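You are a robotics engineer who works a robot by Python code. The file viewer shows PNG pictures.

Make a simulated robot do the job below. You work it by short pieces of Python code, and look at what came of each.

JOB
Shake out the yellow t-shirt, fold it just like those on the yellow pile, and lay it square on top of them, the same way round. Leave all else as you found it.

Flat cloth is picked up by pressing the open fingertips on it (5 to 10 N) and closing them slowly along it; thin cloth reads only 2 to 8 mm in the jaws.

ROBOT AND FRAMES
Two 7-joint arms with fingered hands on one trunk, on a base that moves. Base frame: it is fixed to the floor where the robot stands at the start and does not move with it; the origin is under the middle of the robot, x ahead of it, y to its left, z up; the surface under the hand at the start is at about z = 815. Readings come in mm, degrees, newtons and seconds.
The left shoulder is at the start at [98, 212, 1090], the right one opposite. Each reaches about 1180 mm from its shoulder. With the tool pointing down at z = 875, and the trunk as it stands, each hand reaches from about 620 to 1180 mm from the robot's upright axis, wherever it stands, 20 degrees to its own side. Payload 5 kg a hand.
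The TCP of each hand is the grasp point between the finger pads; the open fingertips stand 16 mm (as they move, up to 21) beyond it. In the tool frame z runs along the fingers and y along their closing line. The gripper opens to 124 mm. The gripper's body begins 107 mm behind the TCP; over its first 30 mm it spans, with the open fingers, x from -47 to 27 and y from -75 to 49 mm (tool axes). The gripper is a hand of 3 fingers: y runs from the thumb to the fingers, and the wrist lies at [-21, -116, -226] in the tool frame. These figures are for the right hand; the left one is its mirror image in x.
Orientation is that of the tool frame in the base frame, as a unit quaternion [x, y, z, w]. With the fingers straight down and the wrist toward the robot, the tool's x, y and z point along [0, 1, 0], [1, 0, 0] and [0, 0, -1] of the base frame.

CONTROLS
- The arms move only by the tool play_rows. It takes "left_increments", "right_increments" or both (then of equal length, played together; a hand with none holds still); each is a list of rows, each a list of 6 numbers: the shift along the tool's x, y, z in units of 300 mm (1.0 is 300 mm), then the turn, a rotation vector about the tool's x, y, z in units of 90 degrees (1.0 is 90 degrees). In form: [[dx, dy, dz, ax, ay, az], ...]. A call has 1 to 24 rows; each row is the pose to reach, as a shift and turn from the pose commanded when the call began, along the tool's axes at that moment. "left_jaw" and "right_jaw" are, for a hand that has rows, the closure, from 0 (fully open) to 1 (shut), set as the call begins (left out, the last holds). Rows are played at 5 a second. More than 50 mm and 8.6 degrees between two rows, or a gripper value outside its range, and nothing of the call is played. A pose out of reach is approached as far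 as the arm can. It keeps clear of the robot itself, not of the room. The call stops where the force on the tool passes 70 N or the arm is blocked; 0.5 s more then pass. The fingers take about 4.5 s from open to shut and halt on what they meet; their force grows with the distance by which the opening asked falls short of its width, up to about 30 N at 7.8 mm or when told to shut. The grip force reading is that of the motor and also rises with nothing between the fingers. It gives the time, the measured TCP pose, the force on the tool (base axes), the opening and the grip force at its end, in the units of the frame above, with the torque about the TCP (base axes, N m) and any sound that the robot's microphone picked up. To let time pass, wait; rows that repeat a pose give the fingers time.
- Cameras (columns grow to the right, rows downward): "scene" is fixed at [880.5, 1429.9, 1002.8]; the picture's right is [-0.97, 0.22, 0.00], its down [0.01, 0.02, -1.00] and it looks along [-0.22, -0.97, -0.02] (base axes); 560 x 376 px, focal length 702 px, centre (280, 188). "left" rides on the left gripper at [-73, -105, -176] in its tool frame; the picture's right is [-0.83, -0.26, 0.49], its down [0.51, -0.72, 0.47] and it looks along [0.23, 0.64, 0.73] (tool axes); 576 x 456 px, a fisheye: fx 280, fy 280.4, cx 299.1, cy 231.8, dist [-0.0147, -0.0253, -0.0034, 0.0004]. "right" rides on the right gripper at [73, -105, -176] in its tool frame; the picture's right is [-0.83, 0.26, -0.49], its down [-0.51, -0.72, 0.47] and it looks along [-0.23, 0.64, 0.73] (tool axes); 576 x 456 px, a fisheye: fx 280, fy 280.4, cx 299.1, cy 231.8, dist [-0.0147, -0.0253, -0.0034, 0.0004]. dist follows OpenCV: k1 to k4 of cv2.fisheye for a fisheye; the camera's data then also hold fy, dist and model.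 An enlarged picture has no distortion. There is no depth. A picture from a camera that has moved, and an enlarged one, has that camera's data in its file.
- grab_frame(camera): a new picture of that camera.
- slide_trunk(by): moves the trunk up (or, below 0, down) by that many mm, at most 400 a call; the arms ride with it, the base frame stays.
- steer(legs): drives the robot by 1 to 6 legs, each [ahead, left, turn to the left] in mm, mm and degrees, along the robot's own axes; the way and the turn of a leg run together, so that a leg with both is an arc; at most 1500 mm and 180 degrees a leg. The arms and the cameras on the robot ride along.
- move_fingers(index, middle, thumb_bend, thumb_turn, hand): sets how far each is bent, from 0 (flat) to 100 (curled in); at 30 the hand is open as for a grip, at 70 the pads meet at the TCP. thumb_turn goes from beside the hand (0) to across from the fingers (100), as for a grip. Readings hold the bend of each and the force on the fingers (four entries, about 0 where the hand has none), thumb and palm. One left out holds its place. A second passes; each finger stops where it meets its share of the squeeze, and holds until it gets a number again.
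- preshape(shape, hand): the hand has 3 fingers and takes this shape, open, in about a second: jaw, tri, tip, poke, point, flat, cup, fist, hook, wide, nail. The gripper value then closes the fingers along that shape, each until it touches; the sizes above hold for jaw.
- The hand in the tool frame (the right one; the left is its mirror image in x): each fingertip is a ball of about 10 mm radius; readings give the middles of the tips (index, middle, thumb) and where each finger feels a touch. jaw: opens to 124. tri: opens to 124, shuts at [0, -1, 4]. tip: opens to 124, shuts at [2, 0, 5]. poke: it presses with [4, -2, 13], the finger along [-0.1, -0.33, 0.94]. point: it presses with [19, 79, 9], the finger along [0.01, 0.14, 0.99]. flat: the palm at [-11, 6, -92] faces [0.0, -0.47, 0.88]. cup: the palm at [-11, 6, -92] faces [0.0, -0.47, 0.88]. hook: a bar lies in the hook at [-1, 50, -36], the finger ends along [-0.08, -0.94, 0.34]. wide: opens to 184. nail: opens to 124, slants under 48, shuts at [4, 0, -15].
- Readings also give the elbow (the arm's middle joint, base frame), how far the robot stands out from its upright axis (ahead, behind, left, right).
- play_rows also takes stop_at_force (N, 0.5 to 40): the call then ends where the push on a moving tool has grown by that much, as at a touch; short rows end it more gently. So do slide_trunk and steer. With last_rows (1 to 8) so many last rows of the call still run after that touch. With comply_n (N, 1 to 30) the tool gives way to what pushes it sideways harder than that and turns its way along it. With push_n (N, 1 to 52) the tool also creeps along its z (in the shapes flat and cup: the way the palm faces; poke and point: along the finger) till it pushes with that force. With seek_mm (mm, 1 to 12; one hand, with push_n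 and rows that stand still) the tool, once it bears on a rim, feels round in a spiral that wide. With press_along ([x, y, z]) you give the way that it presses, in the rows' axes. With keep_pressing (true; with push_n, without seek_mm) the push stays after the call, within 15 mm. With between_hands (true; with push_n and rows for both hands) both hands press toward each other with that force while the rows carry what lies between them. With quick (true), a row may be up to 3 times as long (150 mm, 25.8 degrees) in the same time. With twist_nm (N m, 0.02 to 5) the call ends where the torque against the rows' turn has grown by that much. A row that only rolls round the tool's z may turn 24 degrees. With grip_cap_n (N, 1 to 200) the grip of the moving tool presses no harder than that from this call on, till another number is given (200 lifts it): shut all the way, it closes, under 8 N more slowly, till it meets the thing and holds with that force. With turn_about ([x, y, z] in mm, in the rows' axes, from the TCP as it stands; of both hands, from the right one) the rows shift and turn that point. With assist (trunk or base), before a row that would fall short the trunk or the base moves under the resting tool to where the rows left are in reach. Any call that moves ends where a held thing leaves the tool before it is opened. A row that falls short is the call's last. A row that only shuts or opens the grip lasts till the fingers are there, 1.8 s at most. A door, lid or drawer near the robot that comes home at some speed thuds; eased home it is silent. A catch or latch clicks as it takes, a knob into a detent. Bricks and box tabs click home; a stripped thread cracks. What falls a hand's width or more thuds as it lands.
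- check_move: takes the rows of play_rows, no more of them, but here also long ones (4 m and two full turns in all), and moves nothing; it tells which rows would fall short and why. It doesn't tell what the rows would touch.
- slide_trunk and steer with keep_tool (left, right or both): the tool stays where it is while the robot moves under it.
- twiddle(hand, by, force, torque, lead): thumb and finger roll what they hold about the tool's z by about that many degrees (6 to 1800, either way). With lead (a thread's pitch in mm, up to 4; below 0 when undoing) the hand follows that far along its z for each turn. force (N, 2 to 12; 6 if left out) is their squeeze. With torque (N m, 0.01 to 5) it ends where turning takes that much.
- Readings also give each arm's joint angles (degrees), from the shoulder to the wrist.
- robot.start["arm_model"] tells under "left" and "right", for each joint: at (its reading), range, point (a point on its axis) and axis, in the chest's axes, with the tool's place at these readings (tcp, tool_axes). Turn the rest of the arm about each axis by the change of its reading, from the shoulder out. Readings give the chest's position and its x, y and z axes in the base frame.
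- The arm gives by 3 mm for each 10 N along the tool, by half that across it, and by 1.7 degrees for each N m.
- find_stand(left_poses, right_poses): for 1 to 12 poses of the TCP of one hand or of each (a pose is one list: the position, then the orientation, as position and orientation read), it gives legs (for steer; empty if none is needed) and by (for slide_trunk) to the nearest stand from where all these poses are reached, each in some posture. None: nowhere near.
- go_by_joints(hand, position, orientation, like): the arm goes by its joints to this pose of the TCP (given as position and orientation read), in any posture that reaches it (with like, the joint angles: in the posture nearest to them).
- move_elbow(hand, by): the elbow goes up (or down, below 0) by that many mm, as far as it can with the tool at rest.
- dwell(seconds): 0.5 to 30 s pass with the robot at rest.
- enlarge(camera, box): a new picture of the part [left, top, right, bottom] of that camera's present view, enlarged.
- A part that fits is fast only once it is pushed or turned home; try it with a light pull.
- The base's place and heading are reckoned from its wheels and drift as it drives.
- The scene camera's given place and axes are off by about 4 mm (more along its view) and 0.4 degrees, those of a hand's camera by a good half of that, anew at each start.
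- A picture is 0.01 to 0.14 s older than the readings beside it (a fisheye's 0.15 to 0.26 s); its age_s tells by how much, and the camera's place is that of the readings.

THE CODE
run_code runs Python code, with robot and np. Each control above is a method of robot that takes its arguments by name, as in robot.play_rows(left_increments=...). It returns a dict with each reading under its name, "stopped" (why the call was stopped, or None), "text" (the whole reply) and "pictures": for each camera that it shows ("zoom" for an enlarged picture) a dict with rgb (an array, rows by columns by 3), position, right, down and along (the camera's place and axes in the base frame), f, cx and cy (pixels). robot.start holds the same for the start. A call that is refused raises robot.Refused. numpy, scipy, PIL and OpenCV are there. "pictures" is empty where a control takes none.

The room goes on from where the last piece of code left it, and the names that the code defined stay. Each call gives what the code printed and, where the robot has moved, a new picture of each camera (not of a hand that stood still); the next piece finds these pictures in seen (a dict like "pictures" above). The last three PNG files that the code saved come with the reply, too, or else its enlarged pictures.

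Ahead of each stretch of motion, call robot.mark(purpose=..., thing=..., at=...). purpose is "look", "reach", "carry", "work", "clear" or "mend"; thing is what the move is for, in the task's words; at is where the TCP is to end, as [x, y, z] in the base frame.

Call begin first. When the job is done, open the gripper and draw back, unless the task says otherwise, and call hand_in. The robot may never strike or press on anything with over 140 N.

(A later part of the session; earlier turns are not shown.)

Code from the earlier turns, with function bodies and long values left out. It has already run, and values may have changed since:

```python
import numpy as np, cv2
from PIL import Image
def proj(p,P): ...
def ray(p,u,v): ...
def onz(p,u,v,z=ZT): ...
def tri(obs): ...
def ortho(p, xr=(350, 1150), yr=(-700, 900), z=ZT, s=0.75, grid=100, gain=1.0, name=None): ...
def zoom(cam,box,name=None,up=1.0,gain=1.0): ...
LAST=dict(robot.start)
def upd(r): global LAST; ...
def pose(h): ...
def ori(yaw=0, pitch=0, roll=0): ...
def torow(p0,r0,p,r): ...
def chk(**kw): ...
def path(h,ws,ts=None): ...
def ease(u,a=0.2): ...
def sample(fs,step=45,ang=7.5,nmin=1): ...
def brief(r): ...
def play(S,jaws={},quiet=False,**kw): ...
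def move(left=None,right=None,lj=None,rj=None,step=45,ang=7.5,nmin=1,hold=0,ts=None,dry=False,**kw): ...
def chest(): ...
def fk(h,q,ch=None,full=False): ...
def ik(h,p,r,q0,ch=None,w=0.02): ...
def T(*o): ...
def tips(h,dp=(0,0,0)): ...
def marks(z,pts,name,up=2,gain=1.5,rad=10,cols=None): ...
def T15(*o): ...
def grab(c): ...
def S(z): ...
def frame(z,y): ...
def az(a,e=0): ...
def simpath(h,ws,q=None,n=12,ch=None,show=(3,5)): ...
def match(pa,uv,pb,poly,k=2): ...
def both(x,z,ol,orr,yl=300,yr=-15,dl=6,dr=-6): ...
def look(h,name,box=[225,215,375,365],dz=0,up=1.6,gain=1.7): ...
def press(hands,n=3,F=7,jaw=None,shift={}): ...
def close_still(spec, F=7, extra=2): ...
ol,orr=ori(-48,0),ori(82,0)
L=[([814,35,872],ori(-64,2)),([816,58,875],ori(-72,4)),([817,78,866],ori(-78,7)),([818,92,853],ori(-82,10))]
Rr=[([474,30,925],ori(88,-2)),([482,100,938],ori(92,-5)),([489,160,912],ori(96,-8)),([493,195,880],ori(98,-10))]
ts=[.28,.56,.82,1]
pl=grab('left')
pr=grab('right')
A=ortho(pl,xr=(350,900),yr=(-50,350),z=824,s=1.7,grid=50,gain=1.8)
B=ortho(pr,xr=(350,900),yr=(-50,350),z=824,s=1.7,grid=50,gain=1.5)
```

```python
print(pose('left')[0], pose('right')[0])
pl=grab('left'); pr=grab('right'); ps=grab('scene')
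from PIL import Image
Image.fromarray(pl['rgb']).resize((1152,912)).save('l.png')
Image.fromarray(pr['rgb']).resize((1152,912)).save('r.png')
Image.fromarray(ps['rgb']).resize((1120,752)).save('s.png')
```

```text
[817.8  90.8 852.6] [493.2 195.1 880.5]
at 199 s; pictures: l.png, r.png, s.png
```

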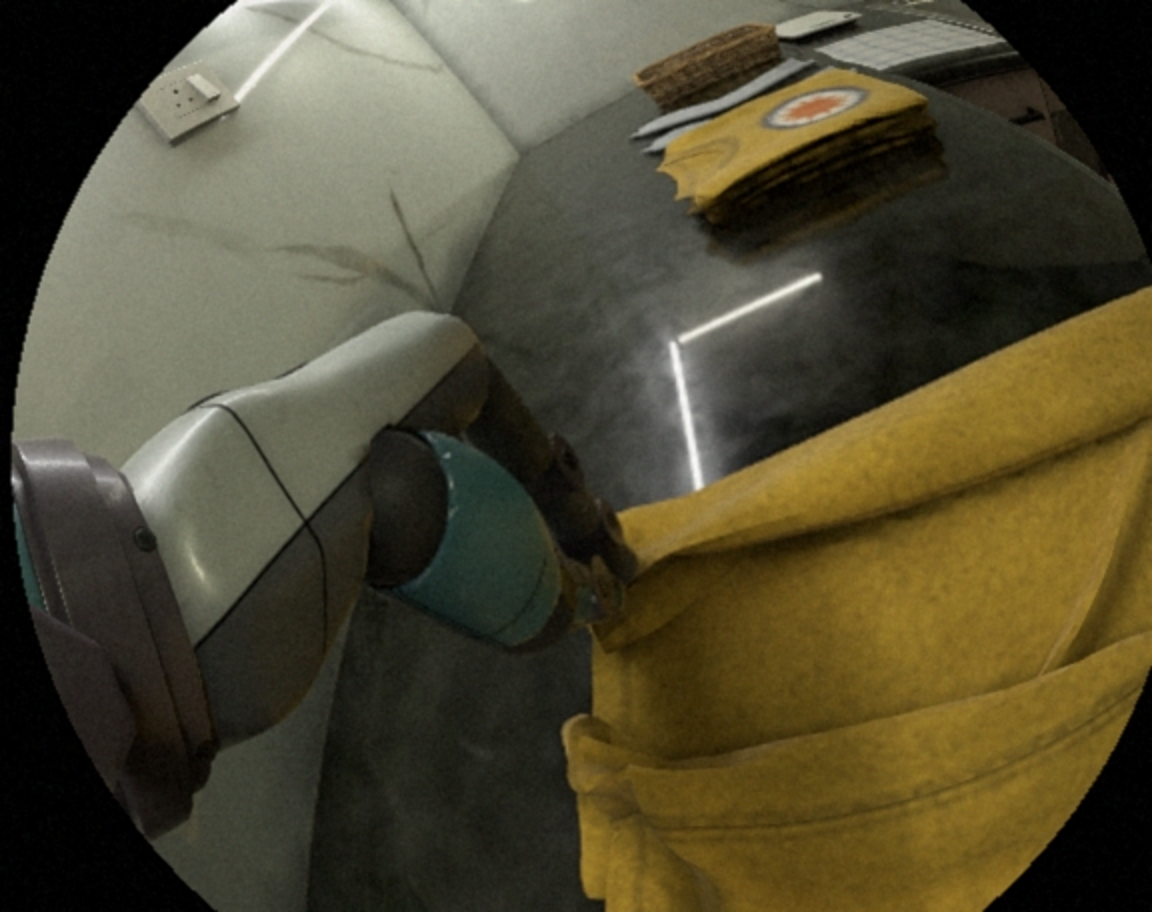

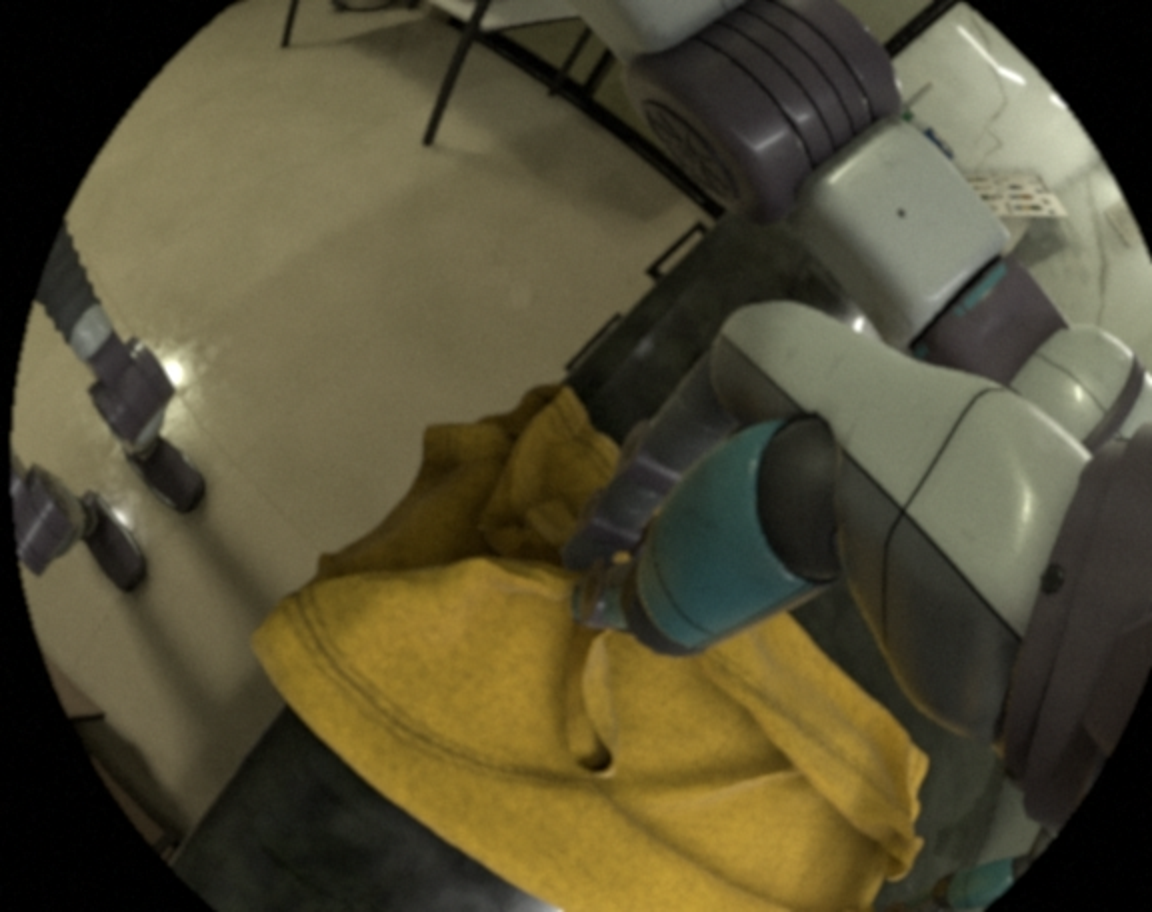

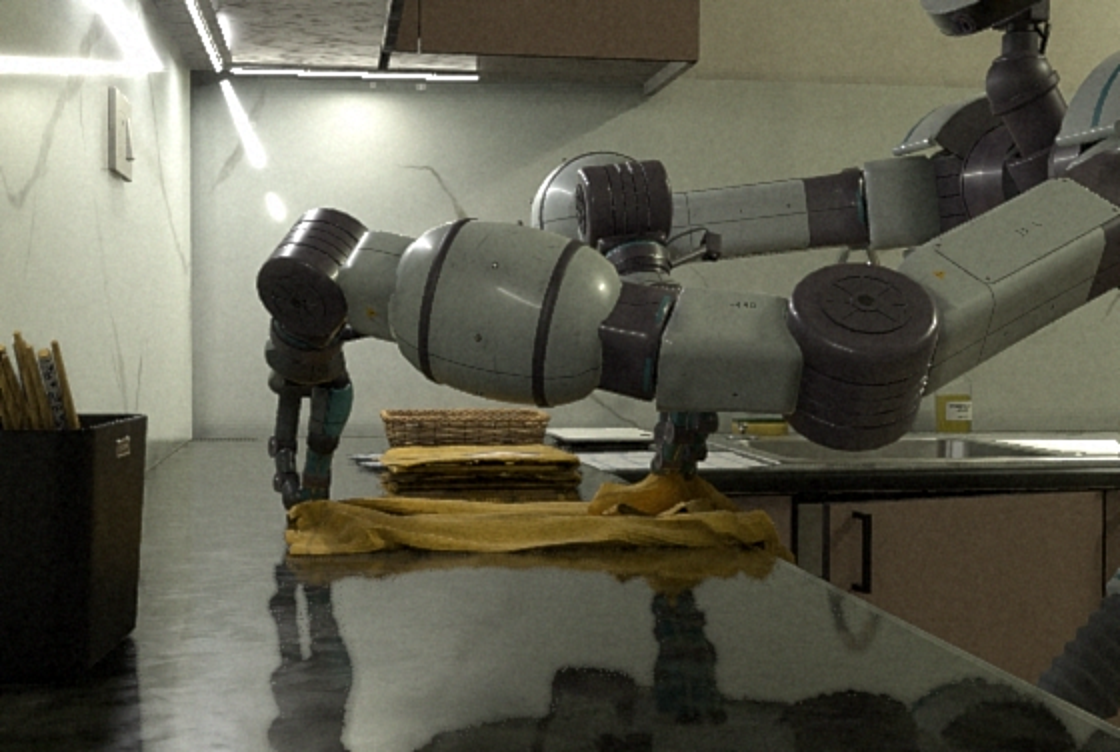

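```python
L=[(np.array([819,122,848.]),ori(-82,10))]
Rr=[(np.array([495,226,866.]),ori(98,-10))]
r=move(left=L,right=Rr,dry=True,nmin=5)
print(r if not isinstance(r,dict) else r.get('text'))
simpath('left',L,n=4); simpath('right',Rr,n=4)
print(LAST.keys())
print({k:v for k,v in LAST.items() if k not in('pictures','text')})
```

```text
5 rows: every row is in reach
left fingertips at the last pose, as now bent (base frame): [[811.0, 117.0, 844.0], [837.0, 123.0, 843.0], [821.0, 127.0, 844.0]]
right fingertips at the last pose, as now bent (base frame): [[485.0, 230.0, 859.0], [509.0, 228.0, 863.0], [497.0, 217.0, 864.0]]
None
   [818.  99. 851.] [ 94  20 -46  60  89 -76 -57] 0.0 [[413, 416, 983], [819, 254, 1053]]
   [818. 106. 850.] [ 94  20 -46  60  89 -76 -58] 0.0 [[411, 420, 982], [819, 261, 1052]]
   [819. 114. 849.] [ 93  21 -46  60  89 -76 -58] 0.0 [[410, 424, 981], [819, 269, 1051]]
   [819. 122. 848.] [ 93  21 -45  60  89 -77 -59] 0.0 [[408, 427, 980], [819, 277, 1050]]
   [494. 203. 877.] [114  24 -89 108  90 -64 -16] 0.0 [[442, -304, 1119], [525, 131, 1119]]
   [494. 211. 873.] [114  23 -89 107  90 -64 -15] 0.0 [[445, -297, 1117], [525, 139, 1115]]
   [495. 218. 870.] [114  22 -89 106  90 -64 -15] 0.0 [[447, -289, 1116], [526, 147, 1112]]
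   [495. 226. 866.] [114  21 -89 106  89 -64 -15] 0.0 [[449, -281, 1114], [527, 155, 1108]]
dict_keys(['stopped', 'text', 't', 'left_position', 'left_orientation', 'left_wrist_force', 'left_torque', 'left_finger_gap', 'left_grip_force', 'left_shape', 'left_bend', 'left_finger forces', 'left_fingertips', 'left_joint angles', 'left_elbow', 'right_position', 'right_orientation', 'right_wrist_force', 'right_torque', 'right_finger_gap', 'right_grip_force', 'right_shape', 'right_bend', 'right_finger forces', 'right_fingertips', 'right_joint angles', 'right_elbow', 'trunk travel left (down, up)', 'robot x, y, heading', 'stands out', 'chest position', 'chest axes', 'pictures', 'arm_model', "left joints allow a turn about the tool's z of", "right joints allow a turn about the tool's z of", 'left_mean force', 'right_mean force', 'stopped in row 6 (left hand)', 'the right forearm leant on something, up to 33 N', 'stops so far', 'stopped in row 8 (right hand)', 'the right forearm leant on something, up to 15 N', 'left_touch'])
{'stopped': None, 't': 198.5, 'left_position': [817.8, 90.8, 852.6], 'left_orientation': [0.994, 0.07, 0.004, 0.088], 'left_wrist_force': [0.1, 0.2, 0.6], 'left_torque': [0.04, 0.02, -0.01], 'left_finger_gap': 0.0, 'left_grip_force': 30.1, 'left_shape': 'jaw', 'left_bend': [70.0, 72.0, 70.0, 100.0], 'left_finger forces': [0.1, 0.1, 0.0, 0.1, 0.0, 0.0], 'left_fingertips': [[-9.1, 3.9, 5.6], [17.7, 0.8, 5.2], [2.1, -4.4, 3.1]], 'left_joint angles': [94.1, 19.2, -46.7, 59.8, 89.1, -75.2, -56.8], 'left_elbow': [414.0, 413.2, 984.0], 'right_position': [493.2, 195.1, 880.5], 'right_orientation': [-0.069, 0.994, -0.085, 0.007], 'right_wrist_force': [0.0, -0.5, -0.3], 'right_torque': [0.11, 0.0, -0.05], 'right_finger_gap': 0.0, 'right_grip_force': 29.9, 'right_shape':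 'jaw', 'right_bend': [70.0, 72.0, 70.0, 100.0], 'right_finger forces': [0.0, 0.0, 0.0, 0.1, 0.0, 0.0], 'right_fingertips': [[8.0, 6.6, 6.1], [-14.5, 0.8, 3.3], [-1.2, -9.3, 4.6]], 'right_joint angles': [114.6, 24.9, -88.4, 108.6, 90.7, -64.4, -15.9], 'right_elbow': [439.1, -312.1, 1120.9], 'trunk travel left (down, up)': [-369.0, 194.0], 'robot x, y, heading': [-89.4, 67.7, -0.3], 'stands out': [970.0, 280.0, 440.0, 450.0], 'chest position': [-23.0, 68.9, 1184.8], 'chest axes': [[0.8517, -0.001, -0.524], [0.0013, 1.0, 0.0001], [0.524, -0.0008, 0.8517]], 'arm_model': {'left': {'at': [38.41, 69.57, 29.06, 127.33, 72.37, -94.1, 25.97], 'range': [[-66.0, 170.0], [-23.0, 147.0], [-147.0, 147.0], [2.0, 144.0], [-164.0, 164.0], [-115.0, 115.0], [-172.0, 172.0]], 'point': [[20.0, 127.9, 0.0], [20.0, 211.7, 0.0], [51.1, 346.2, -39.3], [138.2, 666.1, -98.5], [179.7, 635.3, 37.8], [236.3, 505.2, 302.4], [288.9, 505.0, 286.6]], 'axis': [[0.0, -1.0, 0.0], [0.7836, 0.0, 0.6213], [-0.2169, -0.9371, 0.2735], [0.8895, -0.3051, -0.3401], [-0.1882, 0.4335, -0.8813], [-0.1274, -0.9005, -0.4157], [-0.9579, 0.003, 0.2871]], 'slides': [False, False, False, False, False, False, False], 'tcp': [463.1, 482.9, 189.4], 'tool_axes': [[0.0018, 1.0, -0.0042], [0.8058, 0.001, 0.5922], [0.5922, -0.0045, -0.8058]]}, 'right': {'at': [102.33, 50.55, -48.74, 120.88, -124.67, 97.73, -125.54], 'range': [[-66.0, 170.0], [-23.0, 147.0], [-147.0, 147.0], [2.0, 144.0], [-164.0, 164.0], [-115.0, 115.0], [-172.0, 172.0]], 'point': [[20.0, -128.0, 0.0], [20.0, -211.7, 0.0], [109.1, -322.6, 19.5], [332.3, -564.0, 92.5], [365.9, -465.1, 194.1], [380.1, -223.0, 371.2], [432.6, -223.1, 354.6]], 'axis': [[0.0, -1.0, 0.0], [0.2135, 0.0, -0.9769], [0.6207, -0.7722, 0.1356], [-0.658, -0.419, 0.6257], [0.0472, 0.8063, 0.5897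], [-0.2438, 0.5818, -0.7759], [0.9535, -0.0023, -0.3014]], 'slides': [False, False, False, False, False, False, False], 'tcp': [605.3, -202.2, 254.7], 'tool_axes': [[0.0024, 1.0, -0.0001], [0.8145, -0.0019, 0.5801], [0.5801, -0.0015, -0.8145]]}}, "left joints allow a turn about the tool's z of": [50.0, -70.0], "right joints allow a turn about the tool's z of": [150.0, -90.0], 'left_mean force': [1.2, 0.52, 5.77], 'right_mean force': [0.18, -0.01, 0.1], 'stopped in row 6 (left hand)': "the force on the tool changed by as much as was asked; the commanded pose now lies on the row's line, as far along as the tool got", 'the right forearm leant on something, up to 33 N': '', 'stops so far': 1, 'stopped in row 8 (right hand)': 'the arm was blocked; the commanded pose is now the measured one', 'the right forearm leant on something, up to 15 N': '', 'left_touch': [None, [13.2, -1.6, 16.0], None]}
at 199 s; pictures: scene
```

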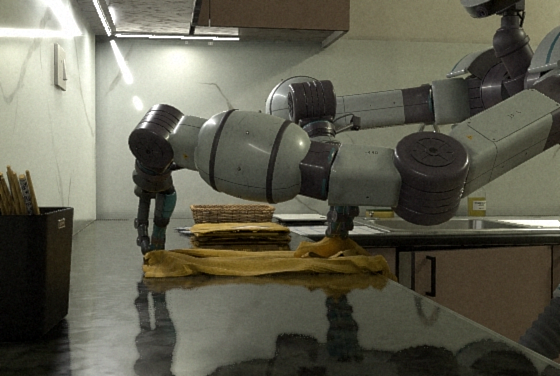

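```python
robot.mark(purpose='work',thing='yellow t-shirt: fold the right side in',at=[495,226,866])
r=move(left=L,right=Rr,nmin=6)
pl=grab('left'); pr=grab('right')
ortho(pl,xr=(350,950),yr=(-50,350),z=825,s=1.8,grid=50,gain=1.4,name='ol.png')
ortho(pr,xr=(350,950),yr=(-50,350),z=825,s=1.8,grid=50,gain=1.4,name='or.png')
```

```text
t 200.4 stopped None
 left p[819.2, 123.0, 848.3] F[0.2, 0.2, 0.4] gap 0.0 grip 30.0 ff[0.1, 0.1, 0.0, 0.0, 0.0, 0.0] j[94, 22, -47, 60, 91, -76, -59] el[409, 431, 985]
 right p[494.4, 225.3, 866.2] F[-0.3, -0.2, -0.1] gap 0.0 grip 30.3 ff[0.0, 0.0, 0.1, 0.0, 0.1, 0.0] j[114, 21, -89, 106, 89, -64, -15] el[449, -281, 1112] 
 [-89.4, 67.7, -0.3] [-23.1, 68.8, 1185.0] ["left joints allow a turn about the tool's z of: [50.0, -70.0]", "right joints allow a turn about the tool's z of: [120.0, -70.0]", 'stops so far: 1']
at 201 s; pictures: scene, right, left, ol.png, or.png
```

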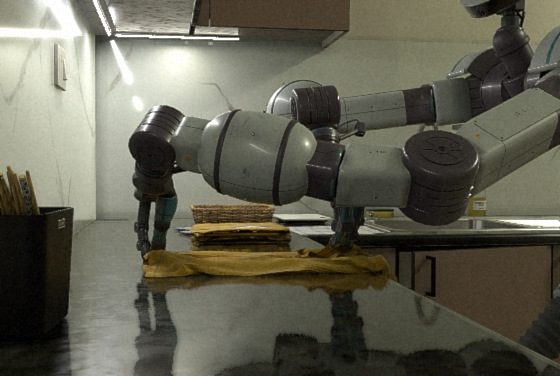

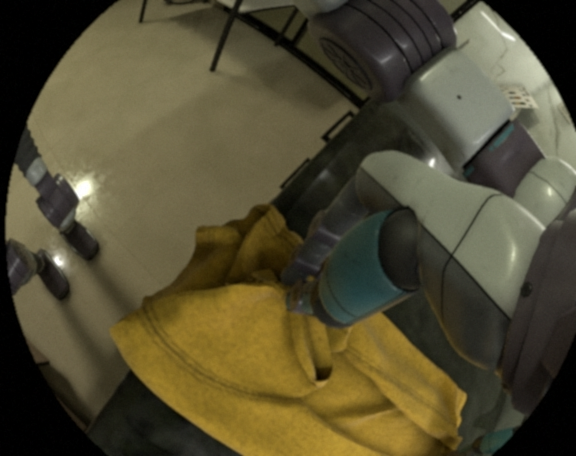

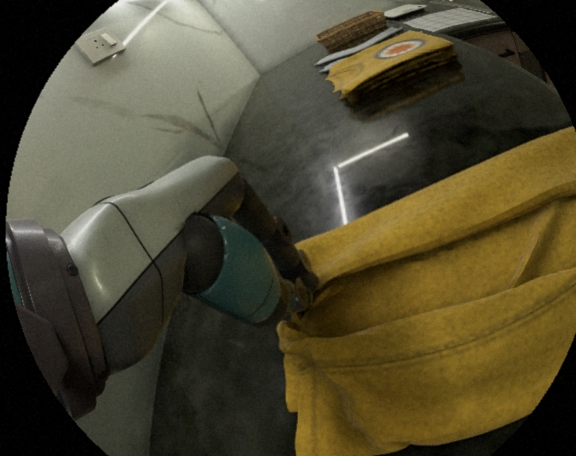

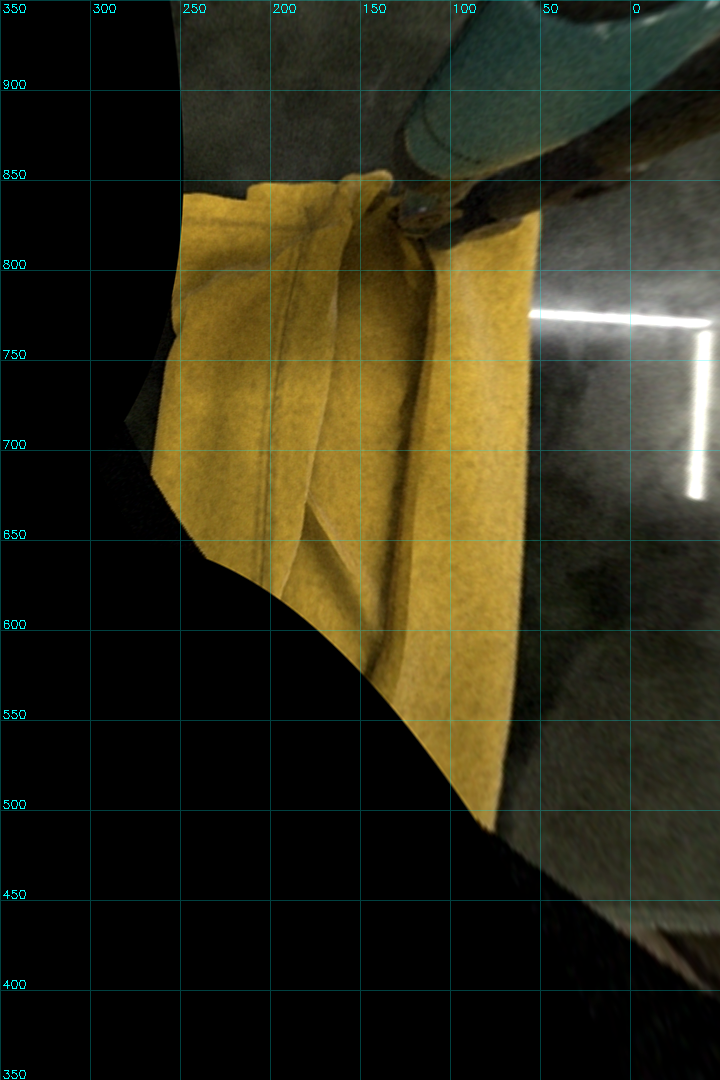

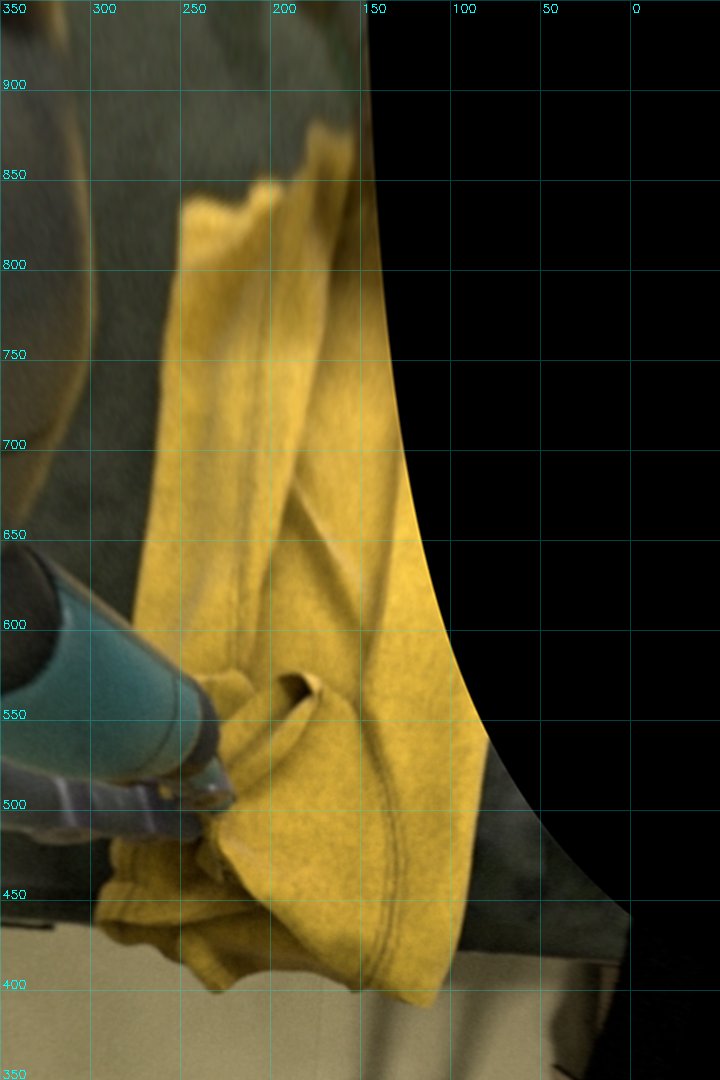

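```python
robot.mark(purpose='work',thing='yellow t-shirt: fold the right side in',at=[497,237,857])
r=move(left=[(np.array([820,135,846.]),ori(-82,10))],right=[(np.array([497,237,857.]),ori(98,-10))],nmin=3,quiet=True)
robot.mark(purpose='clear',thing='yellow t-shirt',at=[497,237,900])
r=move(left=[(np.array([820,135,848.]),ori(-82,10))],right=[(np.array([497,237,859.]),ori(98,-10))],lj=0.78,rj=0.76,nmin=3,hold=3,quiet=True)
r=move(left=[(np.array([820,135,900.]),ori(-82,10))],right=[(np.array([497,233,910.]),ori(98,-10))],nmin=4)
pl=grab('left'); pr=grab('right')
ortho(pl,xr=(350,950),yr=(-50,350),z=825,s=1.8,grid=50,gain=1.4,name='ol.png')
ortho(pr,xr=(350,950),yr=(-50,350),z=825,s=1.8,grid=50,gain=1.4,name='or.png')
zoom('scene',[120,200,420,310],'sz.png',up=1.5,gain=1.3)
```

```text
t 204.6 stopped None
 left p[819.5, 134.5, 899.8] F[0.4, 0.0, 0.3] gap 27.2 grip 0.0 ff[0.0, 0.0, 0.0, 0.0, 0.0, 0.0] j[96, 22, -45, 61, 91, -79, -56] el[414, 440, 1006]
 right p[496.9, 233.5, 910.4] F[0.2, -0.1, -0.6] gap 32.8 grip 0.0 ff[0.0, 0.0, 0.1, 0.0, 0.1, 0.0] j[117, 20, -87, 105, 93, -66, -15] el[454, -273, 1138] 
 [-89.4, 67.8, -0.3] [-23.1, 69.2, 1185.5] ["left joints allow a turn about the tool's z of: [50.0, -80.0]", "right joints allow a turn about the tool's z of: [140.0, -80.0]", 'stops so far: 1']
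at 205 s; pictures: scene, right, left, ol.png, or.png, sz.png
```

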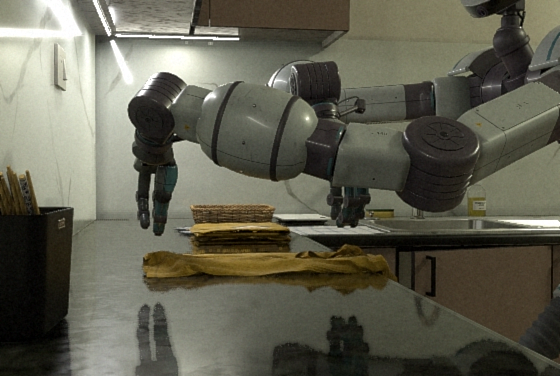

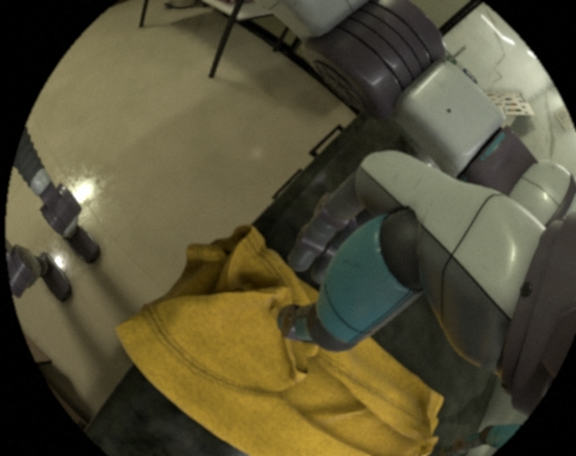

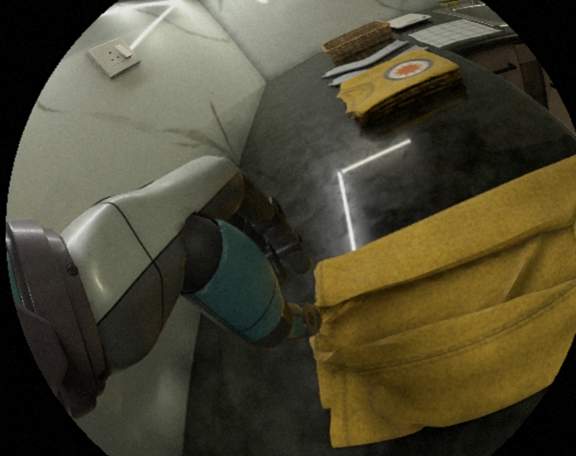

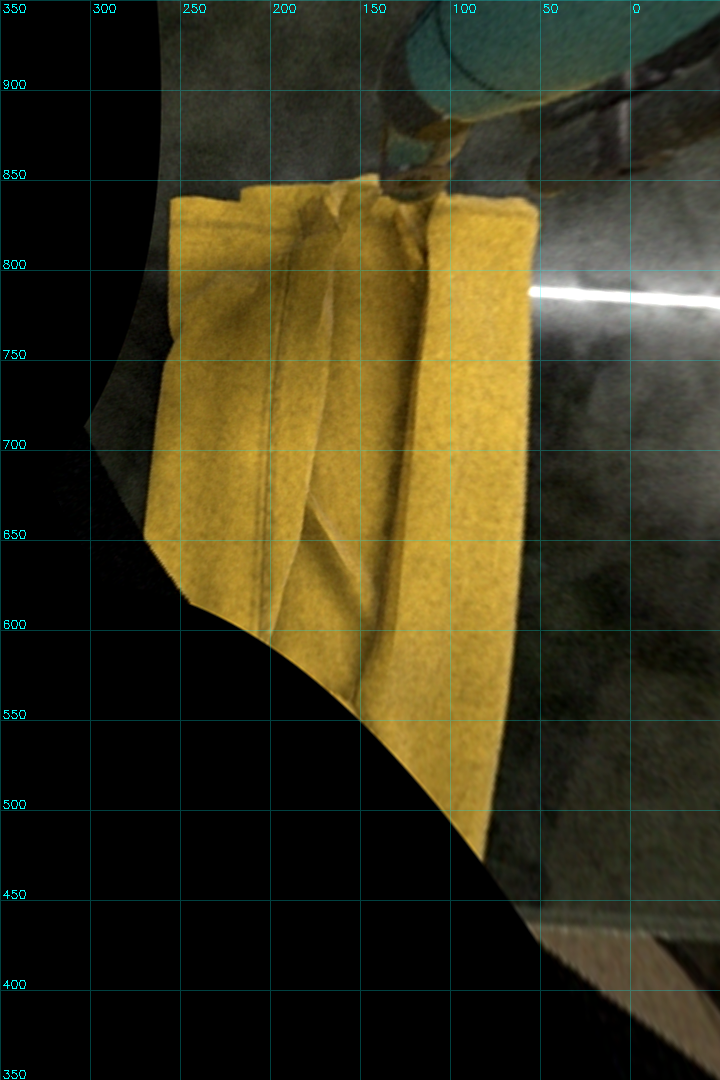

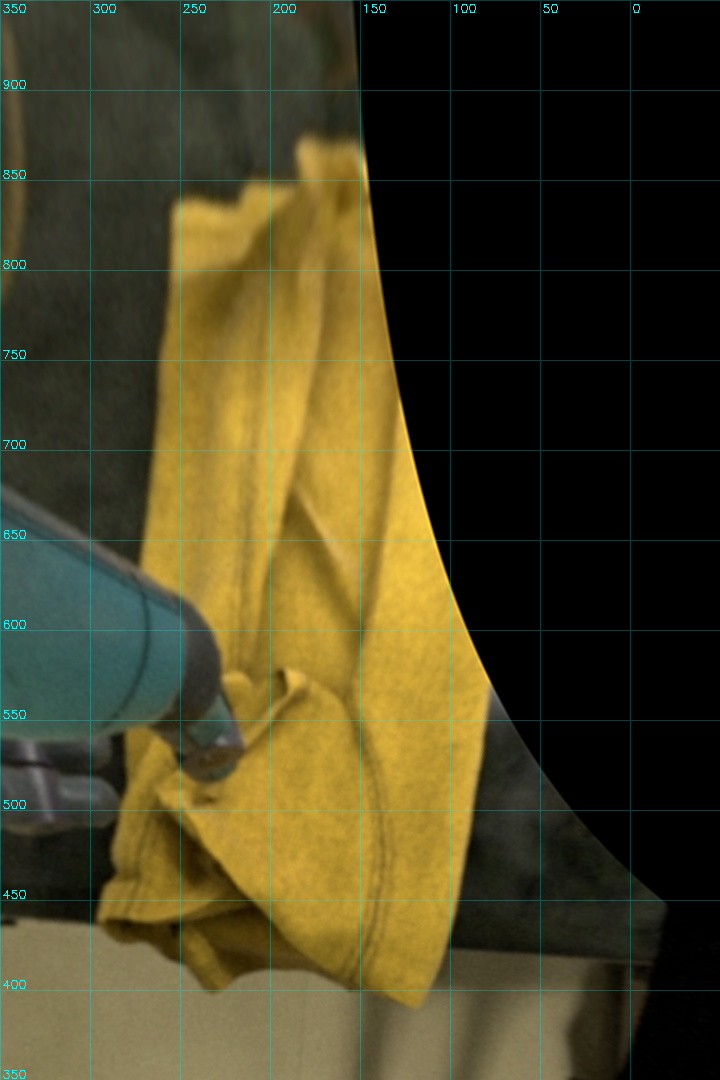

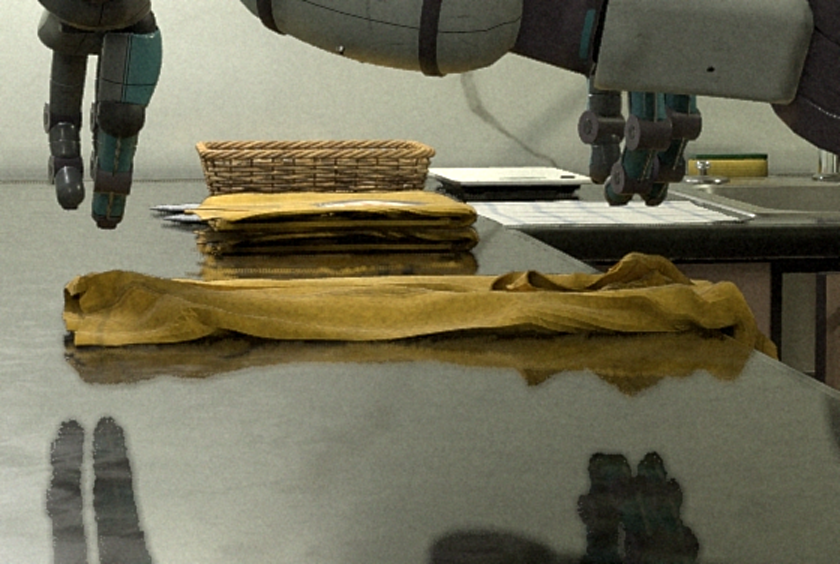

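```python
from scipy.spatial.transform import Rotation as Rot
def ry(a,tilt=-6):
    # rotation that takes 'down' toward the strip's axis (+x) by a degrees
    ax=np.array([np.sin(np.radians(tilt)),-np.cos(np.radians(tilt)),0])
    return Rot.from_rotvec(ax*np.radians(a))
print(ry(90).apply([0,0,-1]))
for yl,yr in((-135,125),(-115,105),(-30,20)):
    print('yaw',yl,yr)
    WL=[(np.array([826,241,890.]),ori(yl,0)),(np.array([826,241,835.]),ori(yl,0)),(np.array([760,248,950.]),ry(15)*ori(yl,0)),(np.array([620,262,990.]),ry(35)*ori(yl,0)),(np.array([500,274,940.]),ry(50)*ori(yl,0)),(np.array([440,280,860.]),ry(55)*ori(yl,0))]
    WR=[(np.array([822,66,890.]),ori(yr,0)),(np.array([822,66,830.]),ori(yr,0)),(np.array([750,74,950.]),ry(15)*ori(yr,0)),(np.array([605,89,990.]),ry(35)*ori(yr,0)),(np.array([480,102,940.]),ry(50)*ori(yr,0)),(np.array([420,108,860.]),ry(55)*ori(yr,0))]
    simpath('left',WL,n=12); print(); simpath('right',WR,n=12)
```

```text
[ 0.9945219  -0.10452846  0.        ]
yaw -135 125
   [822. 176. 899.] [100  21 -46  51  94 -89 -72] 0.0 [[428, 427, 1032], [851, 319, 1107]]
   [824. 208. 898.] [105  18 -48  40  95 -98 -87] 0.0 [[444, 404, 1064], [879, 334, 1112]]
   [825. 230. 896.] [ 110   14  -52   27   92 -106 -103] 0.0 [[460, 366, 1100], [902, 334, 1115]]
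   [826. 240. 892.] [ 116    6  -57    9   88 -111 -123] 3.3 [[473, 300, 1144], [914, 318, 1117]]
   [826. 241. 838.] [ 113    5  -58    9   85 -109 -129] 10.2 [[470, 295, 1119], [910, 308, 1067]]
   [804. 243. 885.] [ 105   19  -53   44   89 -108 -112] 0.0 [[443, 412, 1068], [871, 313, 1120]]
   [755. 248. 953.] [ 101   30  -48   70   92 -106 -101] 0.0 [[405, 494, 1050], [787, 322, 1194]]
   [687. 255. 980.] [  95   39  -44   93   92 -100  -94] 0.0 [[352, 565, 1028], [676, 333, 1222]]
   [612. 263. 990.] [ 88  48 -39 113  90 -93 -90] 0.0 [[288, 623, 1012], [560, 345, 1225]]
   [540. 270. 965.] [ 76  57 -33 128  85 -83 -88] 0.0 [[209, 671, 997], [454, 356, 1189]]
   [482. 276. 924.] [ 62  67 -30 139  77 -69 -88] 0.0 [[126, 714, 1016], [371, 365, 1135]]
   [440. 280. 860.] [ 47  74 -30 144  65 -55 -88] 2.1 [[66, 735, 1036], [318, 371, 1062]]

   [617. 172. 910.] [114  22 -83  89 102 -72 -41] 0.0 [[447, -290, 1120], [660, 97, 1149]]
   [711. 123. 907.] [113  19 -79  70 107 -80 -62] 0.0 [[453, -268, 1114], [765, 44, 1143]]
   [779.  88. 903.] [114  13 -78  50 110 -88 -80] 0.0 [[464, -220, 1118], [844, 7, 1135]]
   [816.  69. 896.] [115   5 -77  28 111 -96 -97] 0.0 [[471, -150, 1130], [892, -13, 1124]]
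   [822.  66. 858.] [ 115   -4  -77    9  110  -99 -111] 2.1 [[467, -78, 1127], [903, -17, 1084]]
   [809.  68. 860.] [112  10 -77  39 109 -90 -98] 0.0 [[466, -191, 1104], [871, -13, 1094]]
   [757.  73. 944.] [115  22 -76  68 106 -84 -83] 0.0 [[449, -287, 1129], [785, -3, 1185]]
   [690.  80. 976.] [115  30 -76  91  98 -77 -71] 0.0 [[425, -349, 1137], [674, 8, 1219]]
   [608.  89. 990.] [116  35 -76 111  86 -73 -58] 0.0 [[404, -389, 1141], [548, 21, 1228]]
   [530.  97. 970.] [114  37 -78 127  70 -74 -45] 0.0 [[394, -402, 1126], [434, 33, 1197]]
   [466. 103. 928.] [109  36 -83 138  53 -78 -35] 0.0 [[393, -394, 1088], [341, 43, 1141]]
   [420. 108. 860.] [101  34 -91 143  35 -81 -30] 0.0 [[384, -381, 1029], [281, 49, 1065]]
yaw -115 105
   [823. 187. 899.] [100  22 -46  52  94 -88 -70] 0.0 [[425, 436, 1032], [848, 329, 1109]]
   [825. 224. 896.] [104  20 -48  43  94 -97 -83] 0.0 [[438, 420, 1059], [872, 347, 1114]]
   [826. 240. 891.] [ 108   17  -52   34   92 -103  -96] 0.0 [[452, 392, 1085], [891, 342, 1116]]
   [826. 241. 836.] [ 106   15  -53   29   91 -101 -102] 0.0 [[453, 375, 1071], [894, 337, 1061]]
   [808. 243. 878.] [102  24 -51  52  92 -98 -93] 0.0 [[424, 449, 1044], [849, 342, 1108]]
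   [766. 247. 945.] [100  33 -49  72  95 -94 -85] 0.0 [[391, 518, 1045], [778, 349, 1178]]
   [713. 253. 972.] [ 95  41 -46  90  94 -88 -80] 0.0 [[345, 575, 1031], [691, 358, 1202]]
   [646. 259. 988.] [ 90  50 -42 108  92 -81 -76] 0.0 [[285, 631, 1025], [589, 369, 1211]]
   [583. 266. 984.] [ 82  59 -38 122  89 -72 -75] 0.0 [[218, 678, 1024], [496, 378, 1195]]
   [523. 272. 955.] [ 71  69 -36 134  84 -58 -75] 0.0 [[138, 720, 1046], [409, 387, 1152]]
   [476. 276. 917.] [ 61  79 -38 141  74 -43 -73] 0.0 [[77, 745, 1087], [346, 393, 1102]]
   [440. 280. 860.] [ 51  83 -42 144  58 -31 -68] 0.0 [[46, 753, 1110], [300, 398, 1037]]

   [617. 172. 910.] [115  23 -83  90 100 -70 -36] 0.0 [[445, -297, 1123], [652, 94, 1149]]
   [711. 123. 907.] [113  21 -80  74 105 -75 -52] 0.0 [[448, -285, 1116], [751, 37, 1143]]
   [779.  88. 903.] [113  18 -78  58 108 -79 -66] 0.0 [[456, -254, 1114], [822, -6, 1135]]
   [816.  69. 896.] [113  14 -76  45 110 -83 -76] 0.0 [[463, -222, 1115], [864, -32, 1124]]
   [822.  66. 858.] [111  12 -77  40 111 -82 -81] 0.0 [[463, -208, 1098], [873, -40, 1083]]
   [809.  68. 860.] [110  18 -77  53 108 -76 -76] 0.0 [[453, -255, 1092], [838, -37, 1091]]
   [757.  73. 944.] [113  27 -75  76 101 -72 -63] 0.0 [[432, -328, 1117], [752, -27, 1178]]
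   [690.  80. 976.] [113  34 -75  97  90 -67 -51] 0.0 [[407, -381, 1124], [643, -16, 1207]]
   [608.  89. 990.] [113  39 -75 117  75 -65 -38] 0.0 [[385, -416, 1123], [520, -3, 1210]]
   [530.  97. 970.] [109  40 -76 132  57 -68 -25] 0.0 [[373, -426, 1099], [410, 8, 1176]]
   [466. 103. 928.] [102  39 -81 142  37 -74 -18] 0.0 [[367, -418, 1051], [319, 18, 1117]]
   [420. 108. 860.] [ 98  37 -92 144  19 -75 -12] 11.1 [[362, -402, 1010], [271, 30, 1038]]
yaw -30 20
   [822. 176. 899.] [ 93  26 -42  67  84 -76 -44] 0.0 [[395, 470, 991], [796, 321, 1107]]
   [824. 208. 898.] [ 91  29 -41  73  76 -74 -31] 0.0 [[379, 493, 982], [774, 338, 1111]]
   [825. 230. 896.] [ 90  31 -41  77  68 -73 -18] 0.0 [[368, 507, 978], [755, 339, 1114]]
   [826. 240. 892.] [ 89  32 -42  80  59 -74  -3] 0.0 [[364, 512, 975], [740, 325, 1116]]
   [826. 241. 836.] [ 86  31 -43  80  54 -70   0] 0.0 [[352, 508, 951], [736, 317, 1062]]
   [803. 244. 888.] [ 85  37 -43  91  52 -67   6] 0.0 [[329, 548, 958], [684, 323, 1098]]
   [754. 249. 954.] [ 82  43 -39 106  49 -67  12] 0.0 [[294, 589, 962], [605, 331, 1143]]
   [685. 256. 980.] [ 75  51 -36 121  41 -60  20] 0.0 [[231, 641, 965], [506, 341, 1140]]
   [610. 263. 990.] [ 61  58 -29 135  29 -54  28] 0.0 [[152, 679, 958], [407, 351, 1114]]
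   [539. 270. 965.] [ 37  60 -15 144  12 -45  33] 0.0 [[52, 689, 929], [320, 360, 1057]]
   [482. 276. 924.] [ 14  55  -6 144  -9 -28  39] 20.8 [[-56, 671, 901], [269, 379, 973]]
   [440. 280. 860.] [ -1  43  -1 144 -21 -18  36] 1.6 [[-163, 608, 862], [209, 372, 908]]

   [602. 179. 910.] [116  25 -86  97  91 -64 -13] 0.0 [[441, -312, 1137], [611, 97, 1150]]
   [689. 135. 908.] [117  27 -87  90  88 -61  -8] 0.0 [[434, -329, 1141], [671, 46, 1146]]
   [755. 101. 905.] [117  28 -88  84  84 -57   2] 0.0 [[433, -333, 1143], [710, 13, 1140]]
   [799.  78. 901.] [117  28 -89  80  76 -55  16] 0.0 [[433, -333, 1144], [728, -2, 1131]]
   [820.  67. 893.] [113  27 -83  81  63 -60  32] 0.0 [[431, -330, 1114], [726, 1, 1120]]
   [822.  66. 831.] [109  27 -85  80  56 -58  40] 0.0 [[427, -325, 1081], [720, 6, 1056]]
   [788.  70. 900.] [110  31 -82  94  45 -63  49] 0.0 [[414, -359, 1094], [653, 14, 1108]]
   [724.  77. 963.] [110  35 -80 110  33 -71  57] 0.0 [[399, -388, 1100], [554, 24, 1144]]
   [635.  86. 988.] [108  37 -82 127  17 -82  65] 0.0 [[388, -402, 1087], [431, 37, 1132]]
   [548.  95. 977.] [102  35 -86 139  -3 -94  67] 0.0 [[383, -388, 1041], [321, 48, 1084]]
   [472. 103. 933.] [  96   31  -99  144  -27 -104   67] 0.0 [[377, -360, 986], [231, 58, 1003]]
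   [420. 108. 860.] [  82   30 -105  140  -49 -103   63] 0.0 [[318, -355, 893], [175, 63, 912]]
at 205 s; pictures: none, as the robot has not moved
```

```python
WL=[(np.array([825,243,885.]),ori(-120,0))]
WR=[(np.array([660,130,925.]),ori(104,-5)),(np.array([823,67,885.]),ori(110,0))]
move(left=WL,right=WR,dry=True)
robot.mark(purpose='reach',thing='yellow t-shirt: hem corners',at=[823,67,885])
r=move(left=WL,right=WR,lj=0.70,rj=0.70,step=38)
look('left','ll.png',dz=-52); look('right','lr.png',dz=-56)
pl=grab('left'); pr=grab('right')
a=ortho(pl,xr=(700,900),yr=(0,320),z=822,s=2.5,grid=20,gain=1.4,name='ol.png')
b=ortho(pr,xr=(700,900),yr=(0,320),z=822,s=2.5,grid=20,gain=1.4,name='or.png')
im=Image.new('RGB',(800,1000)); im.paste(Image.open('ol.png'),(0,0)); im.paste(Image.open('or.png'),(0,500)); im.save('o2.png')
im=Image.open('ll.png'); im.save('ll.png'); im=Image.open('lr.png'); im.save('lr.png')
print(tips('left'),tips('right'))
```

```text
11 rows: every row is in reach
left fingertips at the last pose, as now bent (base frame): [[806.0, 228.0, 880.0], [828.0, 215.0, 881.0], [838.0, 265.0, 881.0]]
right fingertips at the last pose, as now bent (base frame): [[806.0, 86.0, 880.0], [828.0, 94.0, 880.0], [831.0, 41.0, 882.0]]
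t 207.8 stopped None
 left p[825.5, 243.7, 884.9] F[0.1, 0.1, 0.3] gap 35.5 grip 0.1 ff[0.1, 0.0, 0.0, 0.0, 0.0, 0.0] j[110, 14, -53, 27, 90, -106, -105] el[460, 367, 1099]
 right p[821.4, 65.1, 884.6] F[-0.3, -0.2, -0.2] gap 38.2 grip 0.0 ff[0.0, 0.0, 0.0, 0.0, 0.1, 0.0] j[113, 10, -75, 37, 111, -87, -85] el[466, -195, 1112] 
 [-89.4, 67.7, -0.3] [-23.4, 69.3, 1185.7] ["left joints allow a turn about the tool's z of: [0.0, -260.0]", "right joints allow a turn about the tool's z of: [220.0, -10.0]", 'stops so far: 1']
[[803.65028004 223.57245506 879.2678004 ]
 [824.90819167 210.99616182 880.88892393]
 [840.50313691 269.34754032 881.9302259 ]] [[804.8483133   88.81627786 880.12788283]
 [826.10059912  96.21362725 879.27960835]
 [831.01101186  38.27485222 881.45358971]]
at 208 s; pictures: scene, right, left, o2.png, ll.png, lr.png
```

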